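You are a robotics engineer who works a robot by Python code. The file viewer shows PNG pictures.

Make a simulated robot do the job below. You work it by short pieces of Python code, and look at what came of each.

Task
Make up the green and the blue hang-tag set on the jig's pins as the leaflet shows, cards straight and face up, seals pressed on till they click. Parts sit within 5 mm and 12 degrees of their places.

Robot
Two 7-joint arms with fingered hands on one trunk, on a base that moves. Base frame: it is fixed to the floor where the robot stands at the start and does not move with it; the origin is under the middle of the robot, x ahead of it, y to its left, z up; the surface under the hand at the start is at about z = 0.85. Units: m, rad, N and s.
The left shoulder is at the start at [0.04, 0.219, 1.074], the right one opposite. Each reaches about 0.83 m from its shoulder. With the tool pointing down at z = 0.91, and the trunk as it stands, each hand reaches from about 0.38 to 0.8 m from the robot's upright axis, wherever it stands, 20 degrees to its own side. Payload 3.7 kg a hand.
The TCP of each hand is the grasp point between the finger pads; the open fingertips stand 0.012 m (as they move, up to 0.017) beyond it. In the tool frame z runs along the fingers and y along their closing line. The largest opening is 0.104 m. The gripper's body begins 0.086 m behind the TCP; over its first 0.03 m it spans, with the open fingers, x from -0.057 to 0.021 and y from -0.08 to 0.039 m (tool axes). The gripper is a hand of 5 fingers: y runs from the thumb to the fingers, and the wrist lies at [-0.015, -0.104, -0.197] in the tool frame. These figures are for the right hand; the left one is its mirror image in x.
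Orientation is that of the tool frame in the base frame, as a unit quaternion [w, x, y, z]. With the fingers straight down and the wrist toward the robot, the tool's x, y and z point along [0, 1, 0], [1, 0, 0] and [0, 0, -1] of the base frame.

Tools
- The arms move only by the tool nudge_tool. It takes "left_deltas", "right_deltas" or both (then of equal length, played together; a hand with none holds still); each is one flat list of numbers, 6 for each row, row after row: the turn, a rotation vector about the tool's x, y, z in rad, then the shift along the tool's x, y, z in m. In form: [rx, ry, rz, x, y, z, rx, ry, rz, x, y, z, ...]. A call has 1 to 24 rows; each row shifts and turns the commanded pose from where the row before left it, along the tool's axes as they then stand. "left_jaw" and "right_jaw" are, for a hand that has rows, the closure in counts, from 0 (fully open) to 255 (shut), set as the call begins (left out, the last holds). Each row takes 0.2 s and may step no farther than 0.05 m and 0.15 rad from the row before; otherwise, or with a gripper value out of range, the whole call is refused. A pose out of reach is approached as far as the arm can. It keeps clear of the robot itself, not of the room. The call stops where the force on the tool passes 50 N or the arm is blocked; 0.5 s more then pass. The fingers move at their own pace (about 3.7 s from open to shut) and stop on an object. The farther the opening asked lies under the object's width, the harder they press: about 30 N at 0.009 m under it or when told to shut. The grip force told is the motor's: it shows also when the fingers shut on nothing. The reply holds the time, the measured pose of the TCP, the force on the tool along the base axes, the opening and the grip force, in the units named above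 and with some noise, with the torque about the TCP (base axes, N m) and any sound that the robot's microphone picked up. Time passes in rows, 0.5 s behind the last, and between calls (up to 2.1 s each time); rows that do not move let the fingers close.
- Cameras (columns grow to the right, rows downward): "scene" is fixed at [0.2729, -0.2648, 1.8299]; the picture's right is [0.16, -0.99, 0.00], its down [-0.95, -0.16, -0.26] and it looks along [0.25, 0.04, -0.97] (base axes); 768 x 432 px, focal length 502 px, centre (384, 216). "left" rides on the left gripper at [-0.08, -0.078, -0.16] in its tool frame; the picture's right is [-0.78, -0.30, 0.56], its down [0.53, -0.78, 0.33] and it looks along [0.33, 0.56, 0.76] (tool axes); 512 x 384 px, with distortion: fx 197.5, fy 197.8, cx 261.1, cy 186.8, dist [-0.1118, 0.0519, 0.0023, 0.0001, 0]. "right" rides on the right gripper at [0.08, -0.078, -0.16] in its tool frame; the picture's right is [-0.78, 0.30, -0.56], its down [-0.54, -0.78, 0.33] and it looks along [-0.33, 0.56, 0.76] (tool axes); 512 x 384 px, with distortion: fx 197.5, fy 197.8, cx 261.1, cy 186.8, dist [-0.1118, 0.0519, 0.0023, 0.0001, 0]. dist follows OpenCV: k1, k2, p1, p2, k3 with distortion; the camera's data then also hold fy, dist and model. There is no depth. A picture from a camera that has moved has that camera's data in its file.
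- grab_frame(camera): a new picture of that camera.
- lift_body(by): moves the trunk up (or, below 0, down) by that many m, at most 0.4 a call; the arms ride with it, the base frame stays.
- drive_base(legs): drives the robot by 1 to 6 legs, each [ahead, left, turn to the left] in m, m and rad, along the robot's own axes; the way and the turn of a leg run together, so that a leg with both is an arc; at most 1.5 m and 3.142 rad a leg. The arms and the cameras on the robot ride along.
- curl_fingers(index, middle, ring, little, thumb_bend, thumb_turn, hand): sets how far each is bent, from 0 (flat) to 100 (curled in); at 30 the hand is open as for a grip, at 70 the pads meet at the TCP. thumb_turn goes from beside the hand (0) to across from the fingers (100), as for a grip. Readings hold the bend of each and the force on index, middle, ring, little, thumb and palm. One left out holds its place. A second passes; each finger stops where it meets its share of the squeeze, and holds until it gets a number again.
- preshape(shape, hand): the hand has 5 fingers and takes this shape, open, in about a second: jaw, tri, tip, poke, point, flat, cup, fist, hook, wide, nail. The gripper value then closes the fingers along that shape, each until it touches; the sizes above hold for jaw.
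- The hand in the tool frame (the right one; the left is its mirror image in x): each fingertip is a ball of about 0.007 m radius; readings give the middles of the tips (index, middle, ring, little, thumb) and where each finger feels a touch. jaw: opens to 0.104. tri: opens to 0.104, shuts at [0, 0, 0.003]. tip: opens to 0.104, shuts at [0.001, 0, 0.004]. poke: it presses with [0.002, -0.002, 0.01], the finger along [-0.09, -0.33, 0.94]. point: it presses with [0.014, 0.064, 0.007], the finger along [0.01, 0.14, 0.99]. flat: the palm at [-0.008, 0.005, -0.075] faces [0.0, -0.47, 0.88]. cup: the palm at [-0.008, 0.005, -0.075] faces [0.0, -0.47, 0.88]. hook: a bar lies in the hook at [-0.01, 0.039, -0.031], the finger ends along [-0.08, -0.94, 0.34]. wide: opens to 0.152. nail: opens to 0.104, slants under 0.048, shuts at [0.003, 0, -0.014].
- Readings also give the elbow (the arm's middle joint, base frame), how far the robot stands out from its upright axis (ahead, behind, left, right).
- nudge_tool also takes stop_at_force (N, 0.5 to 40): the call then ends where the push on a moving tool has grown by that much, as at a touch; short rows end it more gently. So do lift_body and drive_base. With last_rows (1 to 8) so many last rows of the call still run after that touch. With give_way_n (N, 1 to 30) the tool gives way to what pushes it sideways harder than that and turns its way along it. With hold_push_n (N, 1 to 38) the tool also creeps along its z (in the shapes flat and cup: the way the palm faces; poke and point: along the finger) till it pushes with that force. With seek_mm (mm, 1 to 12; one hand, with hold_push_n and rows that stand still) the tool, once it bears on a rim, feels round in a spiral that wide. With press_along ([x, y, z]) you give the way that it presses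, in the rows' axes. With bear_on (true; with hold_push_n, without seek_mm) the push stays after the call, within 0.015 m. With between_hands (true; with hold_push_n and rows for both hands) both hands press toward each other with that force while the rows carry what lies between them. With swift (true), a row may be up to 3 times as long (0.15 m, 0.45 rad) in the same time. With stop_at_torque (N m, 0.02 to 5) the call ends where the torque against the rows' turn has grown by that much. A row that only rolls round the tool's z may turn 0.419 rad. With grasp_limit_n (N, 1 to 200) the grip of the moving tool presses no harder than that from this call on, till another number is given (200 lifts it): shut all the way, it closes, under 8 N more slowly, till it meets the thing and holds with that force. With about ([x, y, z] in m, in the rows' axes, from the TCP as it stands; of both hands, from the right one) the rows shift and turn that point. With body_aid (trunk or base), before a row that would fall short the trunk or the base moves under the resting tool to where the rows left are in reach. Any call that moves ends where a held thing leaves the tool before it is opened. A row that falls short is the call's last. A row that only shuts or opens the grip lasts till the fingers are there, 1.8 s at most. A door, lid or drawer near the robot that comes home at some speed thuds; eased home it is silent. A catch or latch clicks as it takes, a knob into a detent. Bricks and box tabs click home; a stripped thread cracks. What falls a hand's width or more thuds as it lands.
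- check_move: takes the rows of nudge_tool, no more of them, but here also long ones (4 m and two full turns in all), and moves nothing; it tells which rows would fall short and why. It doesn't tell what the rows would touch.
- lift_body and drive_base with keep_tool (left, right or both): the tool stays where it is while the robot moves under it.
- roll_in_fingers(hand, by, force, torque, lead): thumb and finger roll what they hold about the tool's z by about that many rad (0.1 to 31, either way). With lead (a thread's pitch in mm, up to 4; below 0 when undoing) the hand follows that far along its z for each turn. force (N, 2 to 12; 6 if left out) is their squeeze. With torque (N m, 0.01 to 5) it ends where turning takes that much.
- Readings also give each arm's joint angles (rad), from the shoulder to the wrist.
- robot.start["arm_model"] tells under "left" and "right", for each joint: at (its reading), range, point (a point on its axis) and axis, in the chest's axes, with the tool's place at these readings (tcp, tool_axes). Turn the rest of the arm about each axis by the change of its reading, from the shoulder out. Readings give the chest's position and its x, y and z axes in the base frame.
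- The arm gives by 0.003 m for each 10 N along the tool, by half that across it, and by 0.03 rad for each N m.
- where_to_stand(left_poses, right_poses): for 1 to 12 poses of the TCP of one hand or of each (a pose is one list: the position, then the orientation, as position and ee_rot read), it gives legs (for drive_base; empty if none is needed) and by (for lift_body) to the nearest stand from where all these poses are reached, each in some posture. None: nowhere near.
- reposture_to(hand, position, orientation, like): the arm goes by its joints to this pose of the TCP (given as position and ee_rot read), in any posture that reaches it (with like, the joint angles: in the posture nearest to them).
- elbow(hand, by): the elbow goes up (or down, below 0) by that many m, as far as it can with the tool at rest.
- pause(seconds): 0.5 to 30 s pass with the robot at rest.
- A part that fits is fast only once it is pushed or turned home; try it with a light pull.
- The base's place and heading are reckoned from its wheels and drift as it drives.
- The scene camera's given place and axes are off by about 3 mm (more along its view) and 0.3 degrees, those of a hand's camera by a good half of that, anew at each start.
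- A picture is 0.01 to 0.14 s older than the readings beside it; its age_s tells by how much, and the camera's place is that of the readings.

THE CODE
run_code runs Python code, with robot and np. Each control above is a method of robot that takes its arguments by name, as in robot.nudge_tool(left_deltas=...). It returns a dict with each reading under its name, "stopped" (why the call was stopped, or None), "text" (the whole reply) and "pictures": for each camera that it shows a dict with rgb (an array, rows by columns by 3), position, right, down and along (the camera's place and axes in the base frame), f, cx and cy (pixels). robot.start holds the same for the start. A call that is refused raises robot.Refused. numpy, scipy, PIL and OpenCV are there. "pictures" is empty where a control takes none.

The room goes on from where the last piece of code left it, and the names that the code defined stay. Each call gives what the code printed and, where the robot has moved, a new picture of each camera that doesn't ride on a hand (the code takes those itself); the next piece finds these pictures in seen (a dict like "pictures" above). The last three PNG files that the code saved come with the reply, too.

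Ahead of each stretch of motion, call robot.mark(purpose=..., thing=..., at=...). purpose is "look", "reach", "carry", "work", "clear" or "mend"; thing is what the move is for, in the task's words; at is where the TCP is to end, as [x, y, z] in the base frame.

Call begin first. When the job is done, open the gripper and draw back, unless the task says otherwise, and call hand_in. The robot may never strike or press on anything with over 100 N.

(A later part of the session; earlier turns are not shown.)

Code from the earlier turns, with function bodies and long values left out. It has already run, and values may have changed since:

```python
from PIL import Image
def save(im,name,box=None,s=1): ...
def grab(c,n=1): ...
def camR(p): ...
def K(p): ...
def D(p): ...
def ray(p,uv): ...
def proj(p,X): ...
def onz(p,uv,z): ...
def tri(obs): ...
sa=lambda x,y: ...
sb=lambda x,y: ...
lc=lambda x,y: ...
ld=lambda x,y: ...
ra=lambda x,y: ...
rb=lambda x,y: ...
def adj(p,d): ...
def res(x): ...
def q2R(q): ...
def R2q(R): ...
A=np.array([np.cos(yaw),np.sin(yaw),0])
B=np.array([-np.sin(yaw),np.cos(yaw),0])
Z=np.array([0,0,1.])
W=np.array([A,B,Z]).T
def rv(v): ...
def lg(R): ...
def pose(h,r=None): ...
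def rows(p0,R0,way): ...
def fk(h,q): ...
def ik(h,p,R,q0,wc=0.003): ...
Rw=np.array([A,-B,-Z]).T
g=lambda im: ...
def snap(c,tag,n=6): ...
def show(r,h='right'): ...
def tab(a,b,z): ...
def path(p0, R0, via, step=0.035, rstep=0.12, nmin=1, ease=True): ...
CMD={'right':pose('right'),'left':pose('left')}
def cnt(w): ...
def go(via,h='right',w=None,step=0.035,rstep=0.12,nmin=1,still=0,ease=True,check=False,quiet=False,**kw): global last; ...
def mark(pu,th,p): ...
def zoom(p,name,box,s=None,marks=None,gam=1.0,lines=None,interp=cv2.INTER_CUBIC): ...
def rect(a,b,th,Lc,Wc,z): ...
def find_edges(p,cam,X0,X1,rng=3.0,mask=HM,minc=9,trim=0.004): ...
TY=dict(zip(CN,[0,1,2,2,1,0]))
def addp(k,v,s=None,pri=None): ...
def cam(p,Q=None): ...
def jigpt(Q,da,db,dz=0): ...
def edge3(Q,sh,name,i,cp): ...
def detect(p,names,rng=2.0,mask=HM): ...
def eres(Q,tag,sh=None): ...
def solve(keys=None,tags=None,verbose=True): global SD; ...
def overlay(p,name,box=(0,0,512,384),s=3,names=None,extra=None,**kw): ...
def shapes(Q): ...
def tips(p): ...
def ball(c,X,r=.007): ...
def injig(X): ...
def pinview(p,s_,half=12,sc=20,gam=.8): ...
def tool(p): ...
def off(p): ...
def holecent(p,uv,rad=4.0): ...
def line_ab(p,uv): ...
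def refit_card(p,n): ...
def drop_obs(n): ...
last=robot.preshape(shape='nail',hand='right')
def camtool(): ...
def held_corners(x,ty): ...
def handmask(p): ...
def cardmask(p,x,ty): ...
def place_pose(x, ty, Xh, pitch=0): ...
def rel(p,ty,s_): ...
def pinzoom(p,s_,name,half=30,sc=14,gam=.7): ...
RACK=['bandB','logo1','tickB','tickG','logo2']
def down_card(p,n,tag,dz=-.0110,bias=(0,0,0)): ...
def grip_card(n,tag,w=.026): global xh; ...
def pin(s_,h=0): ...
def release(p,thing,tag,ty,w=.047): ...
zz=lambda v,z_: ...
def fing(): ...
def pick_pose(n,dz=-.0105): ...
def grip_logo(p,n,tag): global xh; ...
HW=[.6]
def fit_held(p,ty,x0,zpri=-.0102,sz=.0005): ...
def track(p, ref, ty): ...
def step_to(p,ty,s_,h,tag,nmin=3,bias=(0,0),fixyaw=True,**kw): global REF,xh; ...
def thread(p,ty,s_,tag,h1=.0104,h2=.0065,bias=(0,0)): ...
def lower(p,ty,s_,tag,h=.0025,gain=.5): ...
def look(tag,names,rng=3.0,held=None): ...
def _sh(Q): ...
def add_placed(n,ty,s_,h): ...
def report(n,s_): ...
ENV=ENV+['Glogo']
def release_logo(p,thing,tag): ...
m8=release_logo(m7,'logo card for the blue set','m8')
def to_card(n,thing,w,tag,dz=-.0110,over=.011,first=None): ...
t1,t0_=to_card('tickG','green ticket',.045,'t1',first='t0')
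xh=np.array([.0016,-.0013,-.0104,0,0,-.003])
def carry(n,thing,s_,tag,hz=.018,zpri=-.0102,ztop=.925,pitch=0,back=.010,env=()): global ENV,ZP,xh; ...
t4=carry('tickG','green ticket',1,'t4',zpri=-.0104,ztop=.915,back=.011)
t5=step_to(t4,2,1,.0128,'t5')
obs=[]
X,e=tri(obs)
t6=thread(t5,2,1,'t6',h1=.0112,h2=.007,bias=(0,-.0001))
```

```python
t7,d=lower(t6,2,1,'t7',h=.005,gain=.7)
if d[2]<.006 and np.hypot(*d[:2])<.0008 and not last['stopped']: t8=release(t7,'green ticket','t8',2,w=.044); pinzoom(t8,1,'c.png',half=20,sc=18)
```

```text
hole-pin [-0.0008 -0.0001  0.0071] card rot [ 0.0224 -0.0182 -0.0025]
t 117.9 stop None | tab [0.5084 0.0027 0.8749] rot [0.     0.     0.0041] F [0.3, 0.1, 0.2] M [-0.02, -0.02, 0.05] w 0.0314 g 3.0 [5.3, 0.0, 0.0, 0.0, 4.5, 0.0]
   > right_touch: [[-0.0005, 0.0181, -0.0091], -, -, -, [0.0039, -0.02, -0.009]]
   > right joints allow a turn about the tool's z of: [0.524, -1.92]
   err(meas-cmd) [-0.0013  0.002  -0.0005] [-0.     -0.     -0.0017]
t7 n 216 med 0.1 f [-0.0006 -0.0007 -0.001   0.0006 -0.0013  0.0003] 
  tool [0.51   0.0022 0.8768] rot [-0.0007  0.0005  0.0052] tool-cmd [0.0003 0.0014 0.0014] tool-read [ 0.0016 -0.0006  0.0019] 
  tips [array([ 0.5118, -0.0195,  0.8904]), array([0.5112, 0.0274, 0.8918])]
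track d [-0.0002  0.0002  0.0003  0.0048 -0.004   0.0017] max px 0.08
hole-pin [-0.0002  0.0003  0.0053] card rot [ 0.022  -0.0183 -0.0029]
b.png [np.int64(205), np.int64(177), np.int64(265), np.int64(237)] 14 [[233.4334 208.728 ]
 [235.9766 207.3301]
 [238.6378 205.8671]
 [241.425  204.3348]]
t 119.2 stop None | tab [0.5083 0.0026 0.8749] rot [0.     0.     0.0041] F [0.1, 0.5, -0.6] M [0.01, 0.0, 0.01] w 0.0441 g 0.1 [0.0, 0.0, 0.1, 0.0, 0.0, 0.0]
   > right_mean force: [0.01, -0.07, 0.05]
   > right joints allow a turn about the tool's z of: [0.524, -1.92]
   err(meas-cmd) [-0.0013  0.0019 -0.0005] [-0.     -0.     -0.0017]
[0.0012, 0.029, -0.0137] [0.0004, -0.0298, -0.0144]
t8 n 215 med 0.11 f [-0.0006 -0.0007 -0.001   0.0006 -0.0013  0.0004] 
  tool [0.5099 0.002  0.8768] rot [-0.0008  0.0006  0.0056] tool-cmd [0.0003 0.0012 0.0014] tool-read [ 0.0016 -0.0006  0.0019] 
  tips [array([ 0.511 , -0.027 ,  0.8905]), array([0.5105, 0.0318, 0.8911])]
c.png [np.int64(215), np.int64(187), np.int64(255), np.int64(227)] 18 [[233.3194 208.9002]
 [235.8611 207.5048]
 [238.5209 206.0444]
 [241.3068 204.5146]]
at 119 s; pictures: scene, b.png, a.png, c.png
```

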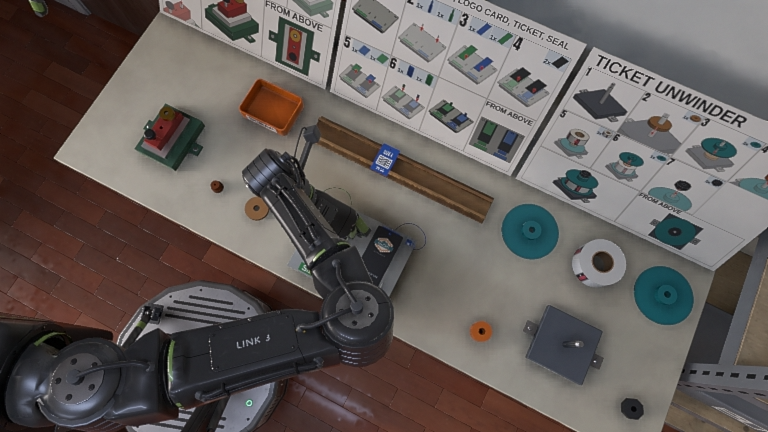

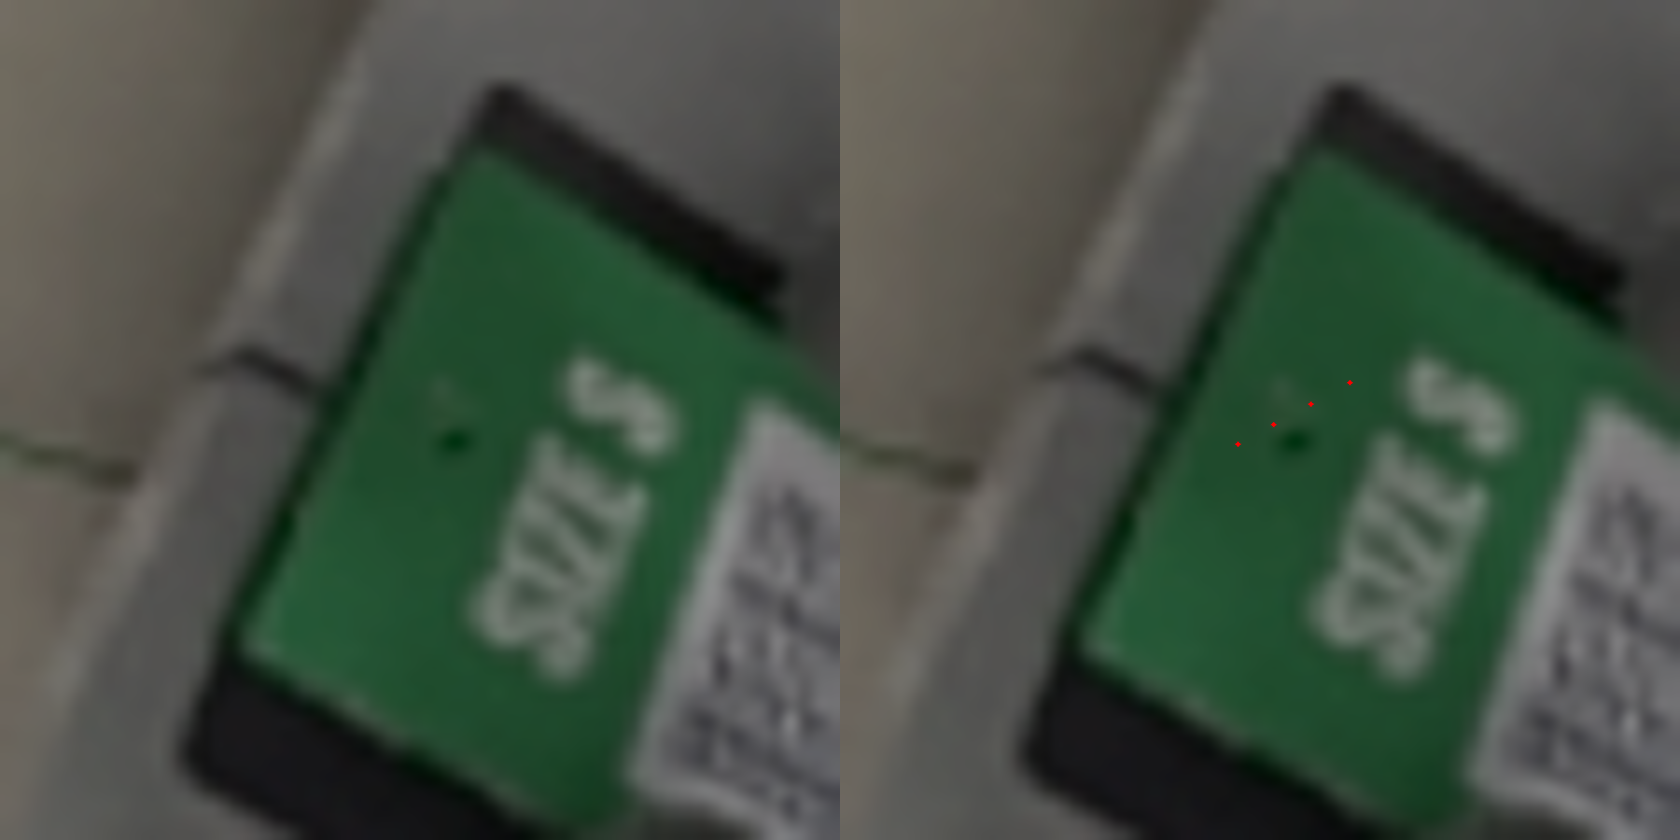

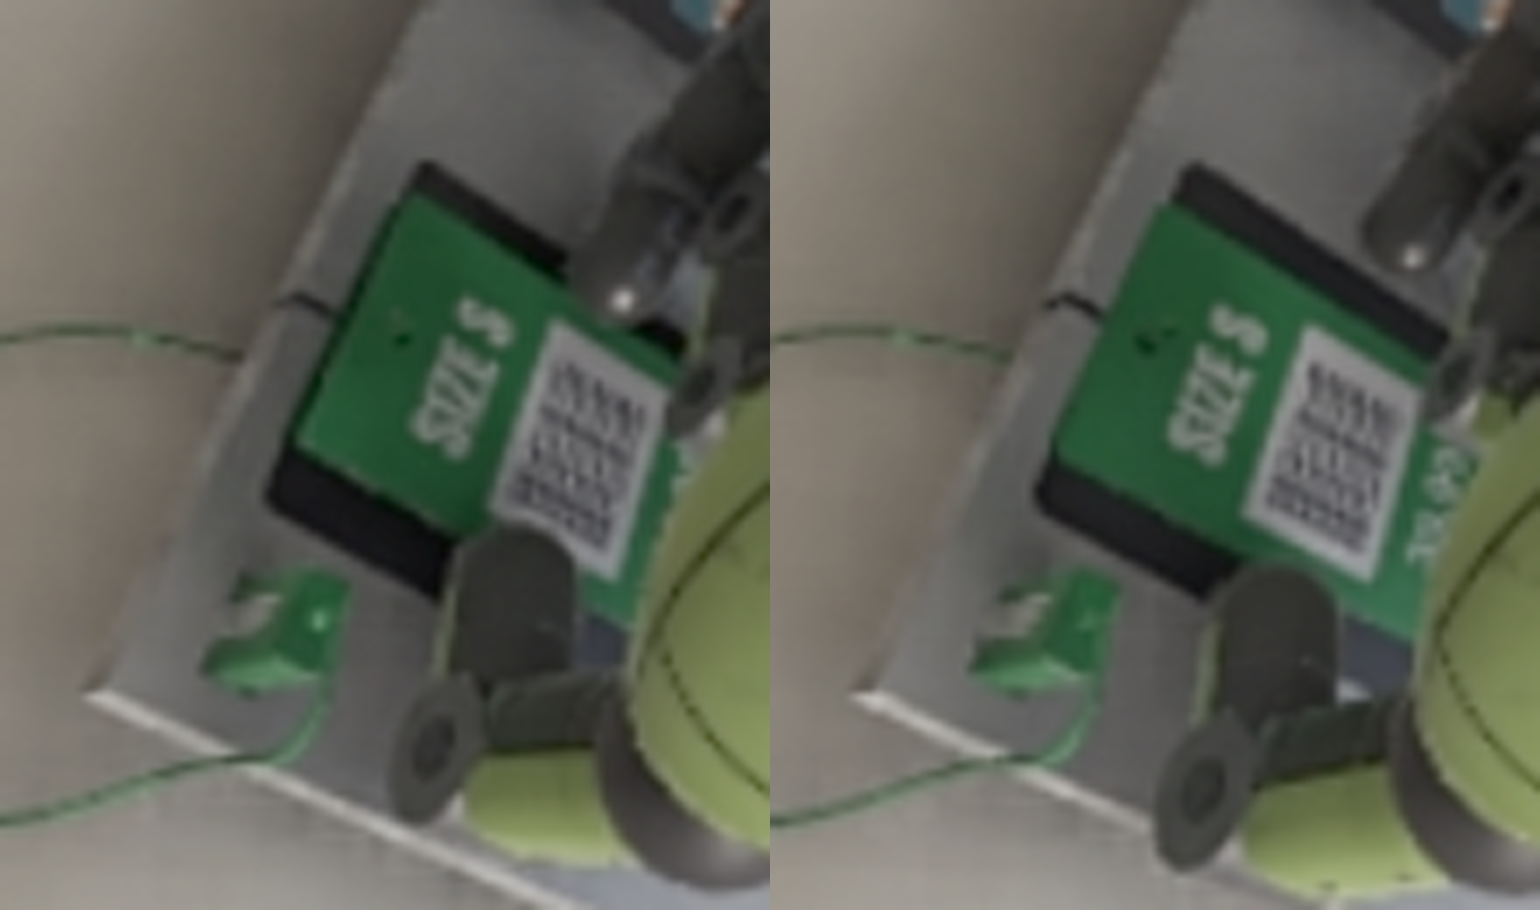

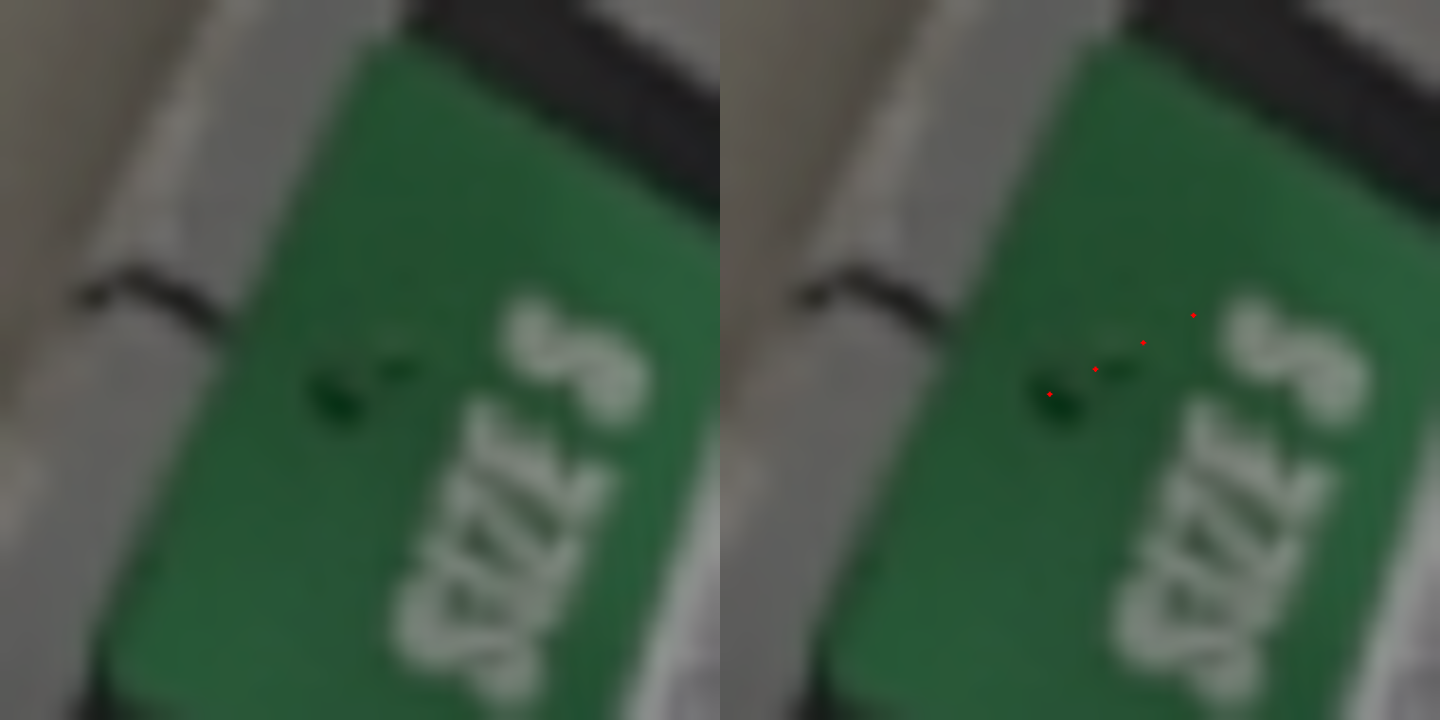

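```python
add_placed('Gtick',2,1,.0016)
for r_ in (3,2,1.5):
    detect(t8,ENV+['Gtick'],r_,handmask(t8)); solve(['Gtick','f_t8'],['t8'],verbose=False)
report('Gtick',1)
tg_=pin(-1,.001)-.027*A+.0005*B-tab(.0008,.0012,.001)
mark('mend','logo card for the blue set',tg_)
p_=CMD['right'][0]
go([(p_+.008*Z,Rw),(p_+tab(0,-.015,.018),Rw),(tg_+tab(0,.015,.012),Rw),(tg_,Rw)],w=.041,step=.025,grasp_limit_n=200); fing()
ENV=['jig','Gtick','Glogo','labS']+RACK
u1=look('u1',ENV); pinzoom(u1,-1,'b.png'); overlay(u1,'a.png',(140,130,340,384),5,names=ENV,gam=.7); print(W.T@(tool(u1)[0]-pin(-1)))
```

```text
Gtick hole-pin mm [0.8342 0.1953] yaw deg 0.8
t 121.0 stop None | tab [ 0.509  -0.0931  0.8793] rot [0.     0.     0.0041] F [-1.0, -0.2, 0.7] M [-0.01, -0.01, 0.01] w 0.0427 g 0.1 [0.0, 0.0, 0.0, 0.2, 0.1, 0.1]
   > right joints allow a turn about the tool's z of: [0.873, -1.745]
   err(meas-cmd) [-0.      0.     -0.0025] [0.     0.     0.0041]
   w 0.0427 [ 0.0007  0.0281 -0.0145] [ 0.001  -0.0291 -0.0148] dist 0.0572 [63.0, 93.0, 95.0, 96.0, 42.0, 100.0]
u1 n 500 med 0.21 f [ 0.0011  0.0004 -0.      0.0003 -0.0004  0.0005] 
  tool [ 0.5101 -0.093   0.8808] rot [-0.0003  0.0001  0.0057] tool-cmd [ 0.0011  0.     -0.0009] tool-read [0.0011 0.     0.0015] 
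  tips [array([ 0.5106, -0.1211,  0.8954]), array([ 0.5112, -0.0639,  0.8956])]
b.png [np.int64(204), np.int64(177), np.int64(264), np.int64(237)] 14 [[232.0805 209.3161]
 [234.5411 207.9635]
 [237.1136 206.5494]
 [239.8055 205.0694]]
a.png [140, 130, 340, 384] 5
[-0.0267 -0.0007 -0.0009]
at 121 s; pictures: scene, b.png, a.png
```

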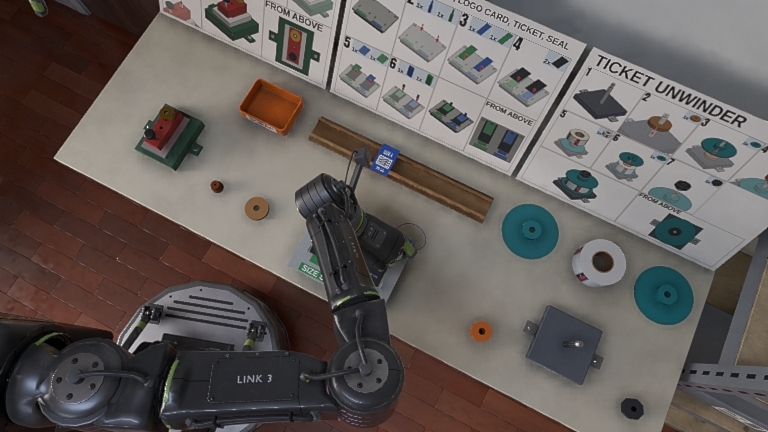

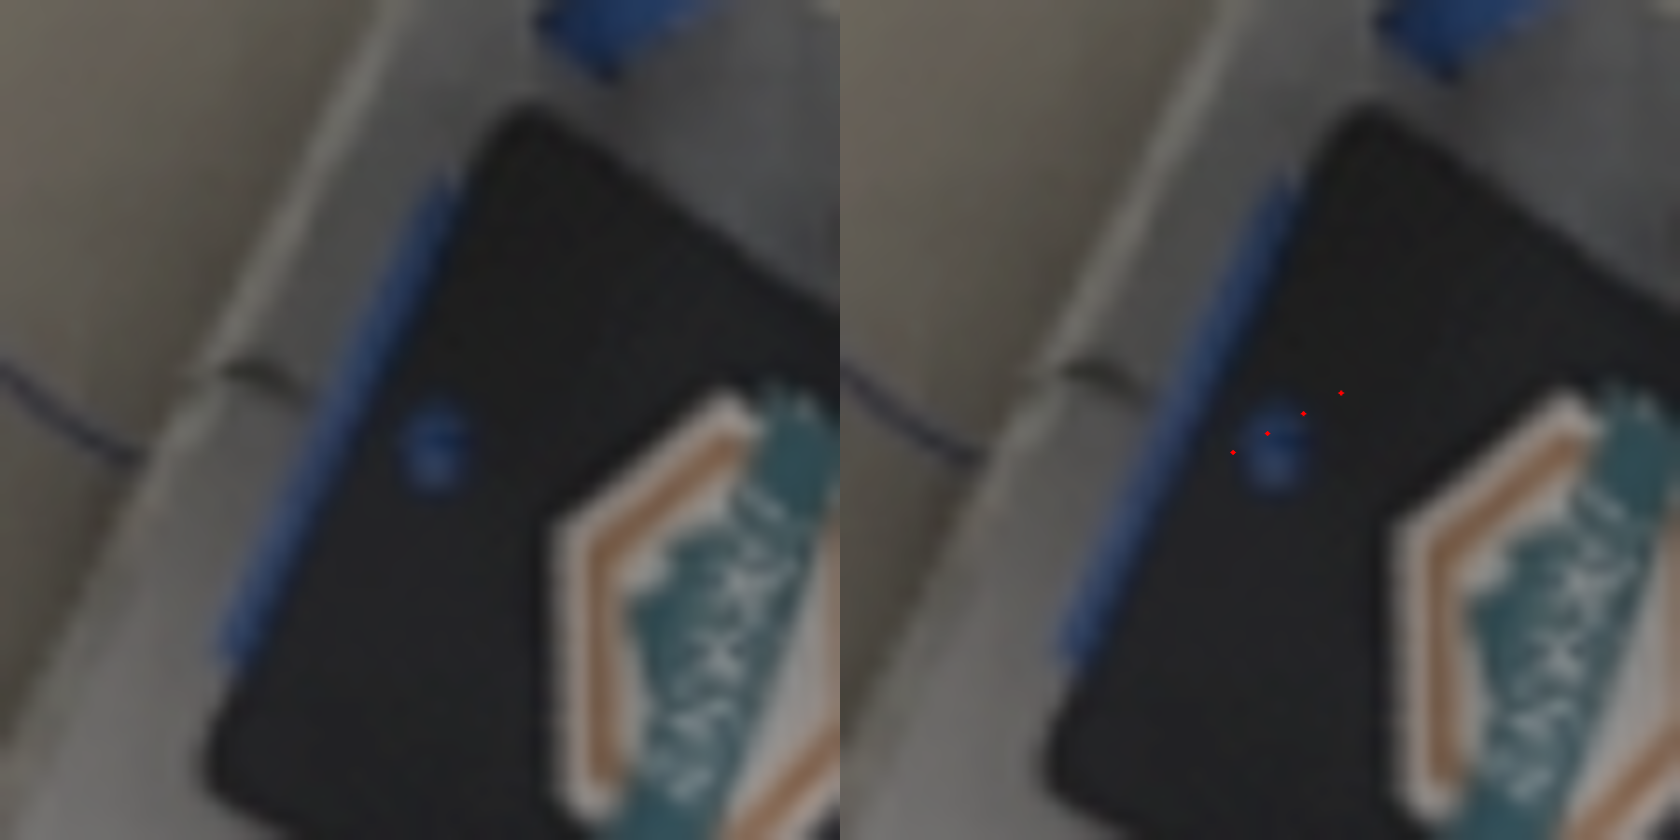

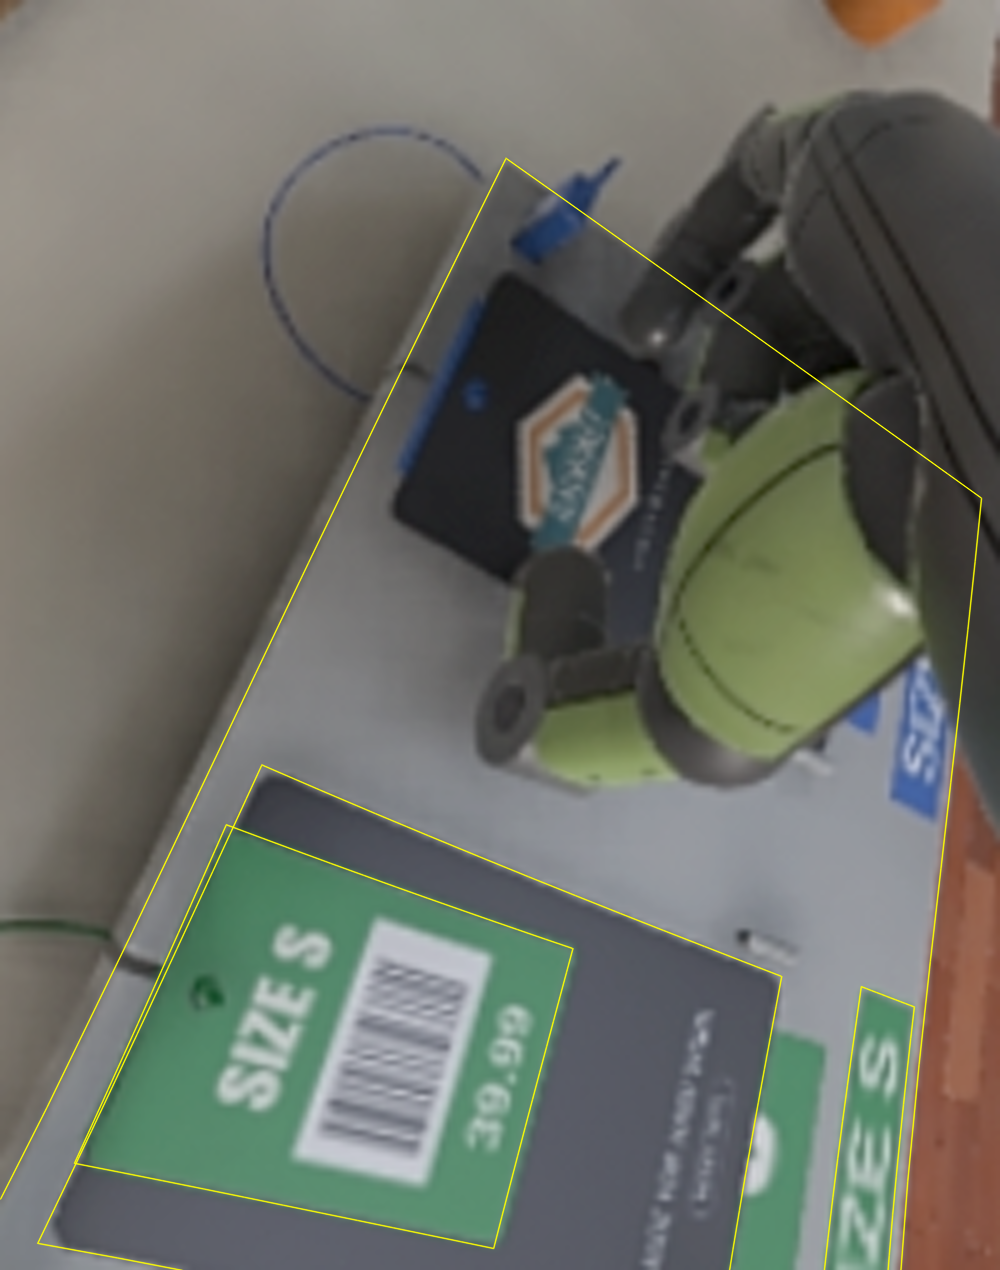

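```python
p_=CMD['right'][0]
go([(p_+tab(0,0,-.0022),Rw),(p_+tab(.001,-.0015,-.004),Rw)],step=.0012,ease=False,stop_at_force=3)
u2=look('u2',ENV); pinzoom(u2,-1,'b.png'); print(W.T@(tool(u2)[0]-pin(-1)))
Image.fromarray(np.hstack([zoom(x,None,(195,160,305,290),7,gam=.7) for x in (u1,u2)])).save('a.png')
```

```text
t 122.1 stop None | tab [ 0.5095 -0.0944  0.8782] rot [0.     0.     0.0041] F [0.5, 0.3, -0.3] M [0.04, -0.01, -0.02] w 0.0427 g 0.1 [0.0, 0.1, 0.0, 0.0, 0.0, 0.1]
   > right joints allow a turn about the tool's z of: [0.873, -1.745]
   err(meas-cmd) [-0.0005  0.0002  0.0004] [0.     0.     0.0041]
u2 n 490 med 0.23 f [-0.0009  0.0007  0.0004  0.0005 -0.0013  0.001 ] 
  tool [ 0.5101 -0.0936  0.8786] rot [0.0005 0.0017 0.006 ] tool-cmd [0.0001 0.001  0.0008] tool-read [0.0006 0.0008 0.0004] 
  tips [array([ 0.5106, -0.1217,  0.8931]), array([ 0.5113, -0.0645,  0.8934])]
b.png [np.int64(205), np.int64(177), np.int64(265), np.int64(237)] 14 [[232.9672 209.2872]
 [235.467  207.9179]
 [238.082  206.4853]
 [240.8199 204.9853]]
[-0.0267 -0.0012 -0.0032]
at 122 s; pictures: scene, b.png, a.png
```

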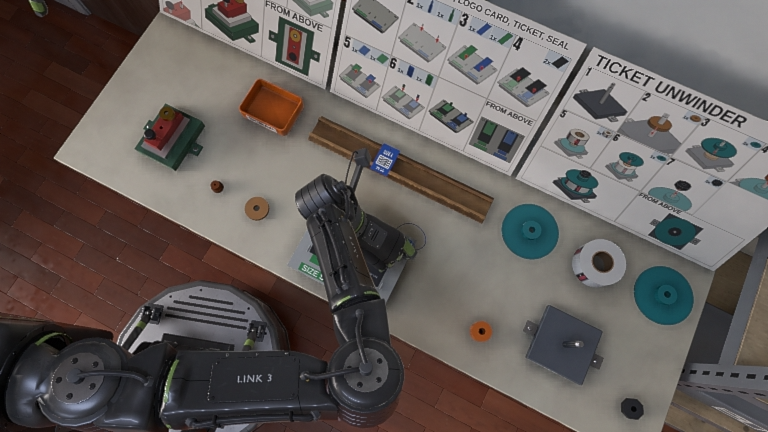

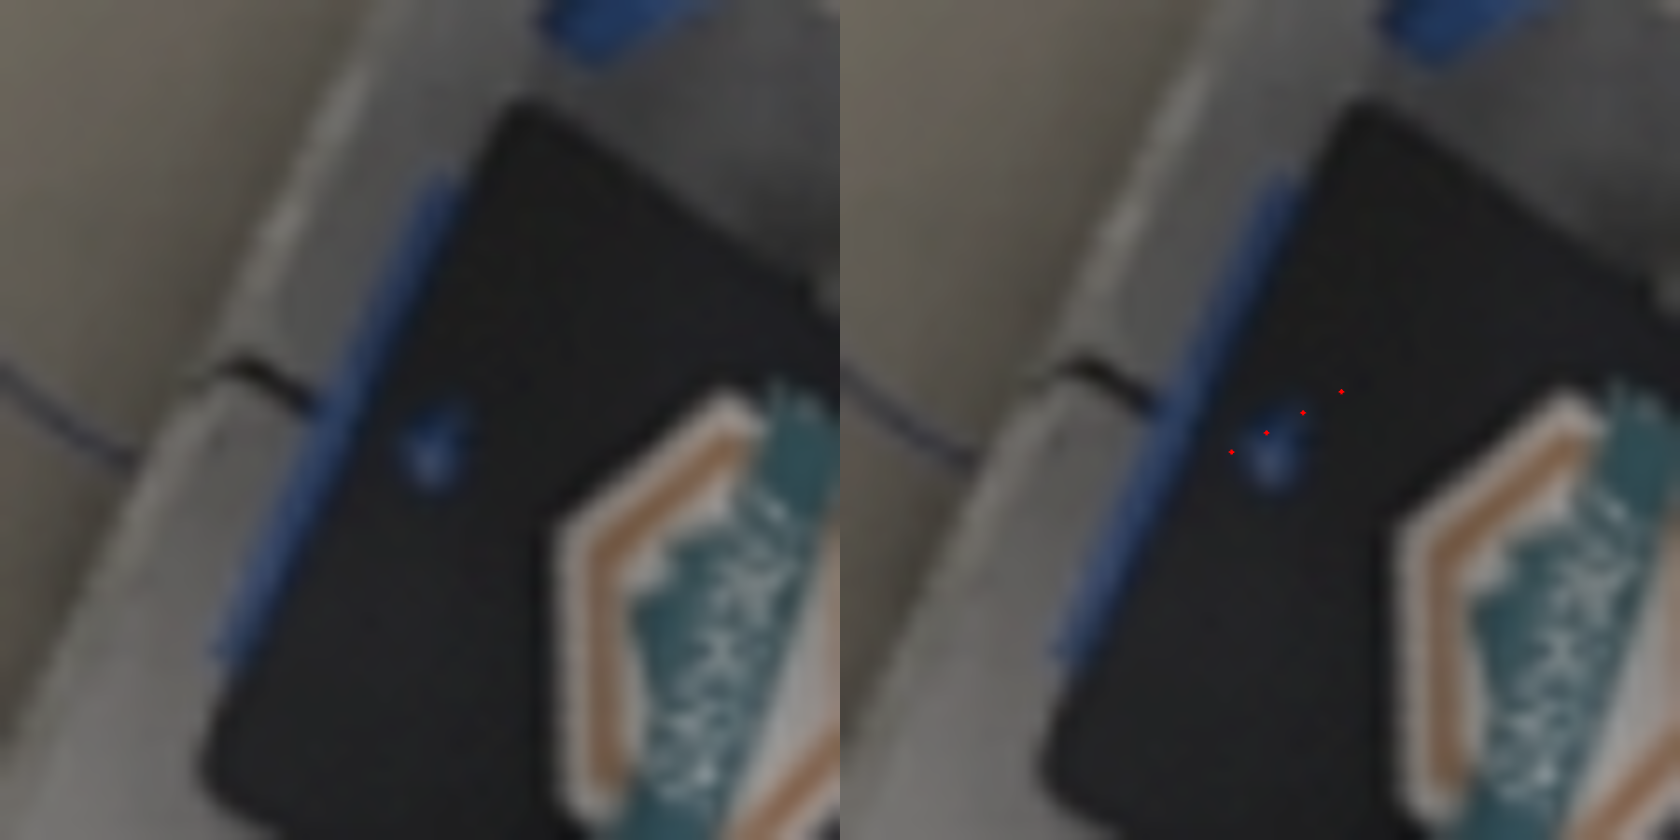

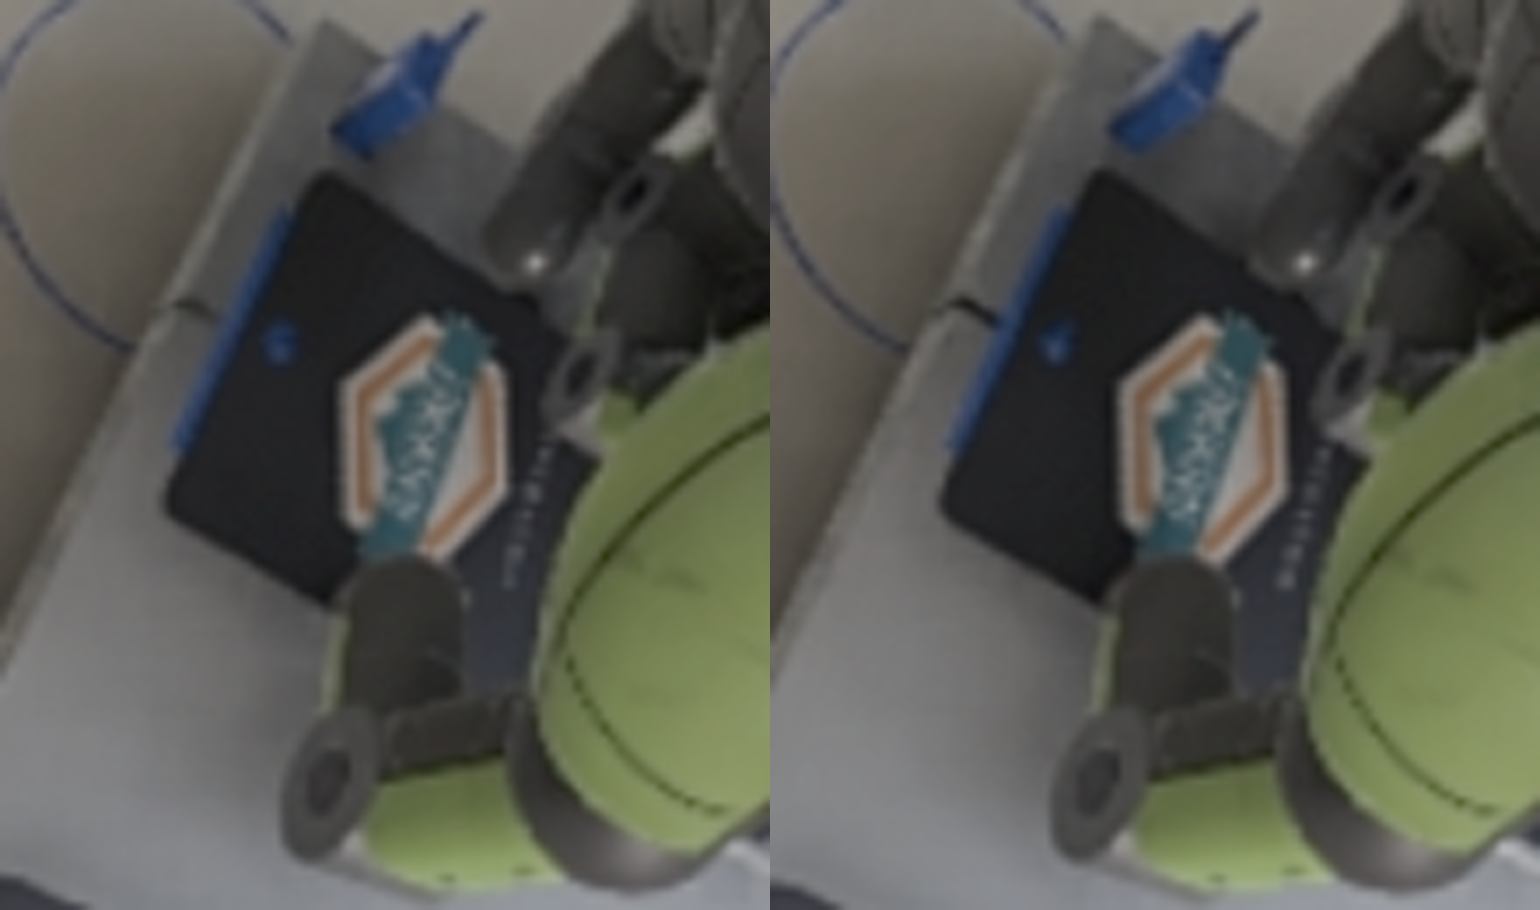

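```python
p_=CMD['right'][0]
go([(p_+tab(.0002,-.0002,-.0012),Rw),(p_+tab(.0013,-.0015,-.0022),Rw)],step=.001,ease=False,stop_at_force=3)
u3=look('u3',ENV); pinzoom(u3,-1,'b.png'); print(W.T@(tool(u3)[0]-pin(-1)))
Image.fromarray(np.hstack([zoom(x,None,(195,160,305,290),7,gam=.7) for x in (u2,u3)])).save('a.png')
```

```text
t 123.4 stop None | tab [ 0.5112 -0.0956  0.877 ] rot [0.     0.     0.0041] F [-0.4, -1.2, 0.9] M [0.01, 0.01, -0.02] w 0.0418 g 0.0 [0.3, 0.0, 0.0, 0.1, 0.5, 0.1]
   > right_touch: [[0.0012, 0.0223, -0.0096], -, -, -, [-0.0011, -0.0222, -0.0073]]
   > right joints allow a turn about the tool's z of: [0.873, -1.745]
   err(meas-cmd) [-0.0001  0.0005  0.0014] [0.     0.     0.0041]
u3 n 450 med 0.2 f [-0.0001  0.0002 -0.0005  0.0005 -0.0006  0.0004] 
  tool [ 0.5119 -0.0951  0.8765] rot [0.0003 0.0016 0.0057] tool-cmd [0.0006 0.0009 0.0009] tool-read [ 0.0007  0.0005 -0.0005] 
  tips [array([ 0.5124, -0.1232,  0.891 ]), array([ 0.514 , -0.0666,  0.8918])]
b.png [np.int64(207), np.int64(179), np.int64(267), np.int64(239)] 14 [[235.0285 211.136 ]
 [237.6031 209.7927]
 [240.2974 208.3867]
 [243.1194 206.9136]]
[-0.0249 -0.0028 -0.0053]
at 123 s; pictures: scene, b.png, a.png
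```

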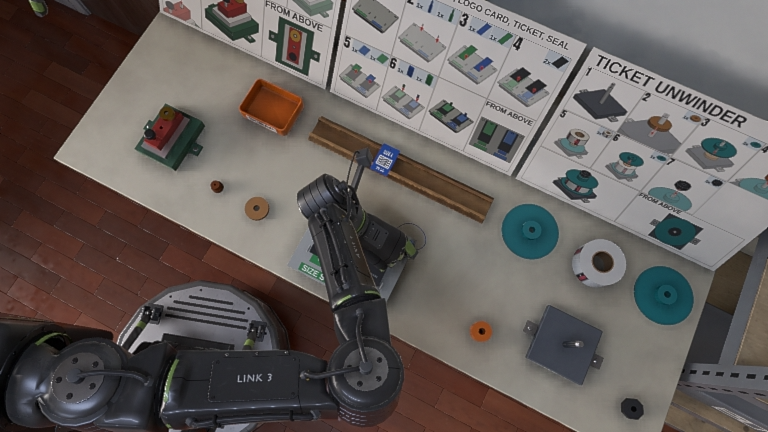

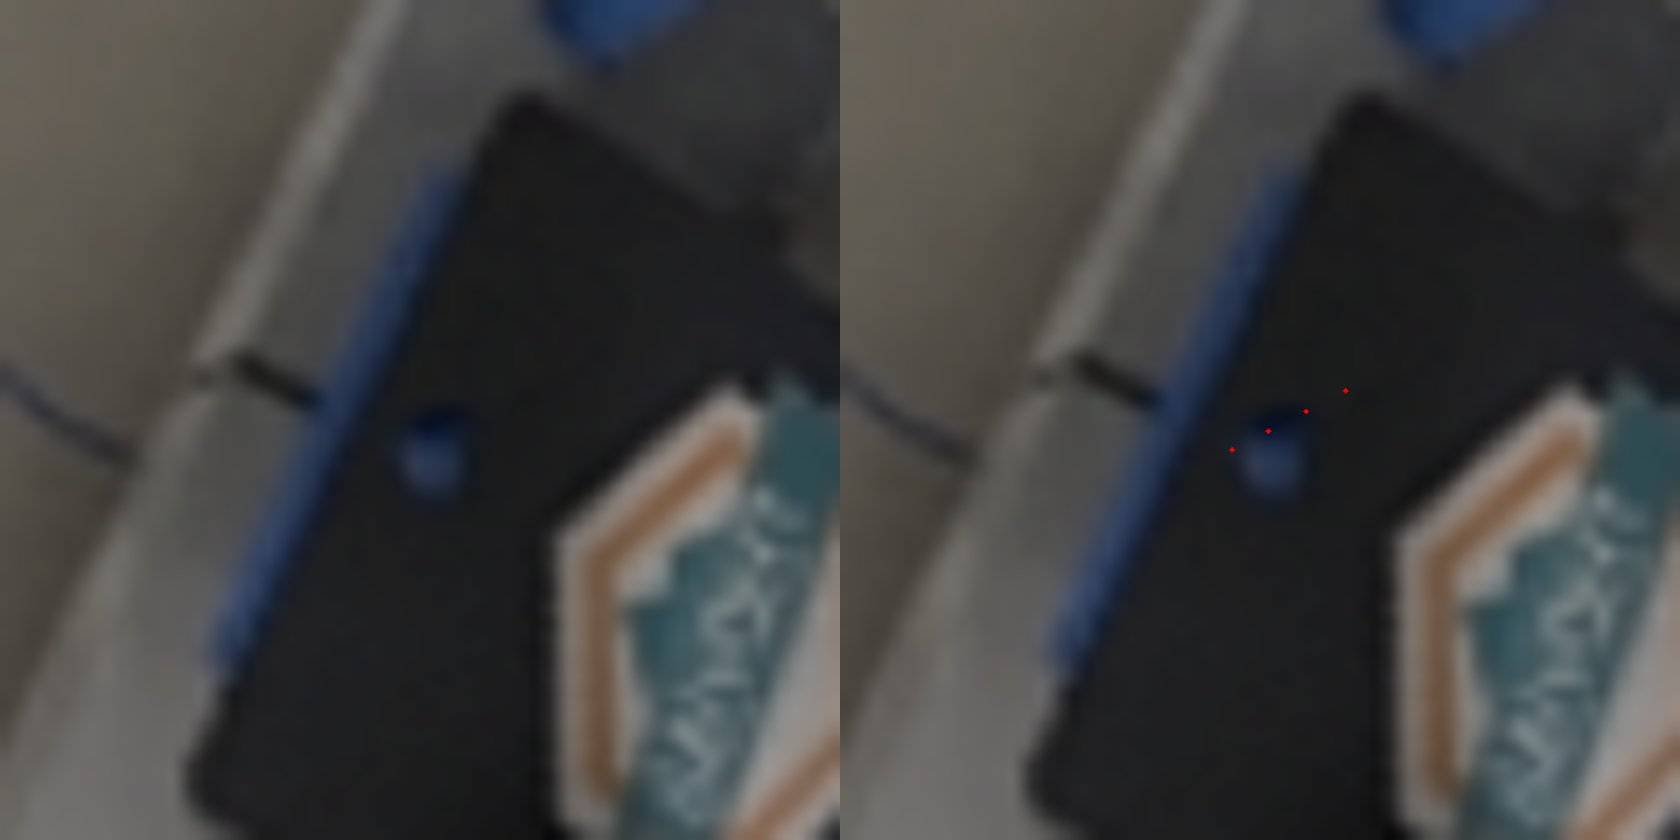

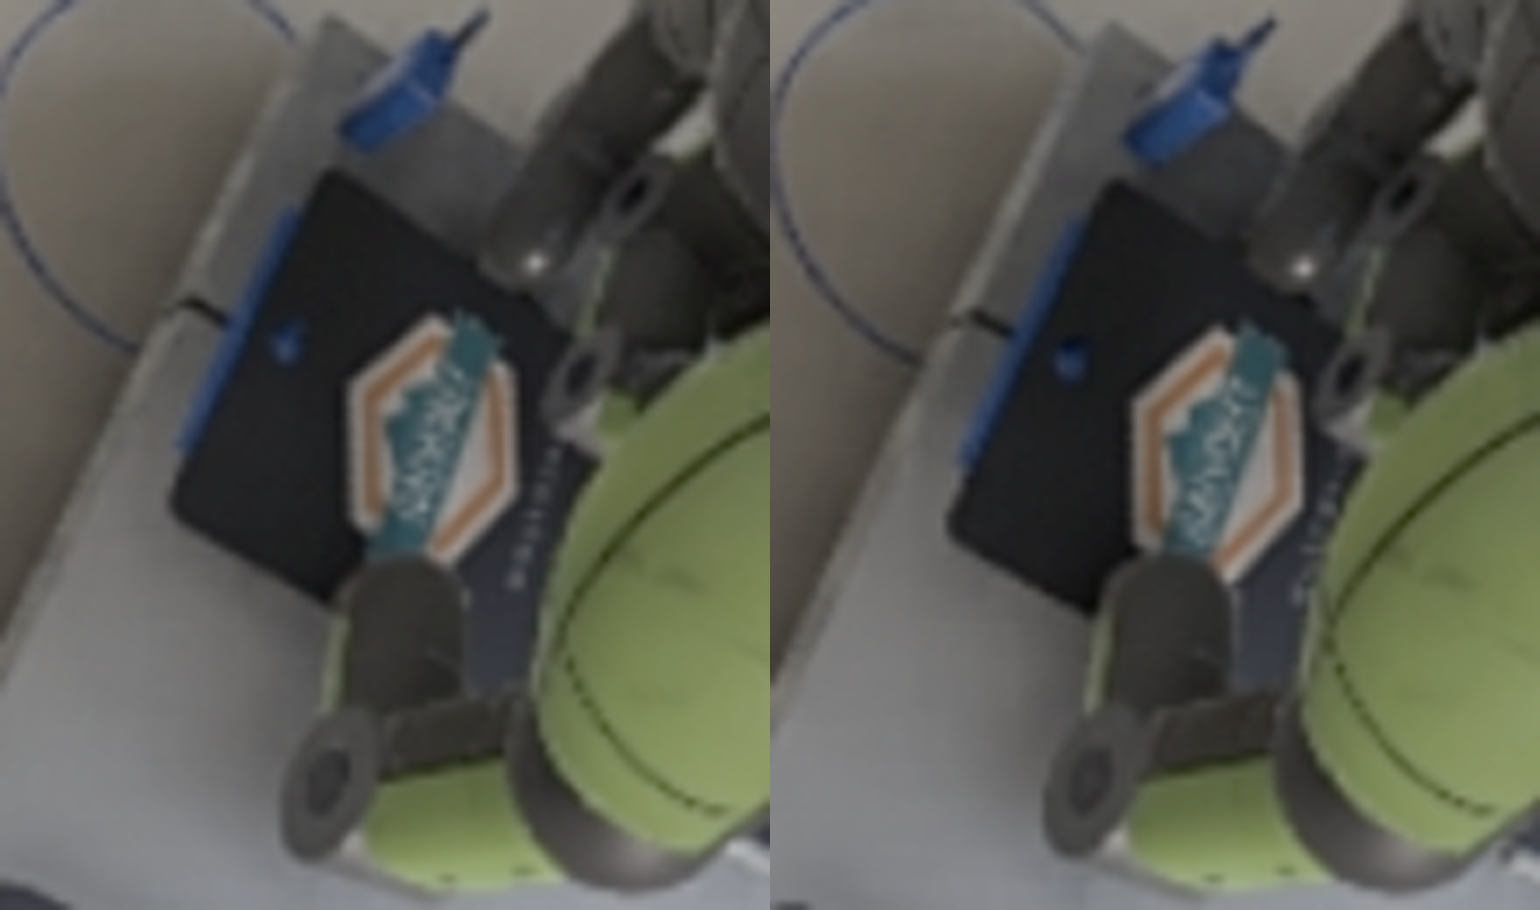

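```python
p_=CMD['right'][0]
go([(p_+tab(.0005,-.0012,-.002),Rw)],step=.0008,ease=False,stop_at_force=4)
u4=look('u4',ENV); pinzoom(u4,-1,'b.png'); print(W.T@(tool(u4)[0]-pin(-1)))
Image.fromarray(np.hstack([zoom(x,None,(195,160,305,290),7,gam=.7) for x in (u3,u4)])).save('a.png')
```

```text
t 124.3 stop None | tab [ 0.5103 -0.0965  0.8756] rot [0.0003 0.002  0.0041] F [-0.4, 0.6, 3.5] M [0.07, 0.0, -0.04] w 0.0414 g 0.0 [0.8, 0.0, 0.0, 0.1, 3.2, 0.0]
   > right_touch: [[0.0012, 0.0219, -0.0125], -, -, -, [-0.0026, -0.0229, -0.007]]
   > right joints allow a turn about the tool's z of: [0.873, -1.745]
   err(meas-cmd) [-0.0015  0.0008  0.002 ] [0.0003 0.002  0.0041]
u4 n 435 med 0.19 f [-0.0003 -0.0004 -0.0005  0.0005 -0.0005  0.0005] 
  tool [ 0.5121 -0.0961  0.8751] rot [0.0021 0.0031 0.0055] tool-cmd [0.0003 0.0012 0.0015] tool-read [ 0.0018  0.0005 -0.0005] 
  tips [array([ 0.5126, -0.1242,  0.8895]), array([ 0.5129, -0.0673,  0.8904])]
b.png [np.int64(208), np.int64(180), np.int64(268), np.int64(240)] 14 [[235.51   211.7524]
 [238.1078 210.4152]
 [240.8276 209.0149]
 [243.6777 207.547 ]]
[-0.0247 -0.0037 -0.0067]
at 124 s; pictures: scene, b.png, a.png
```

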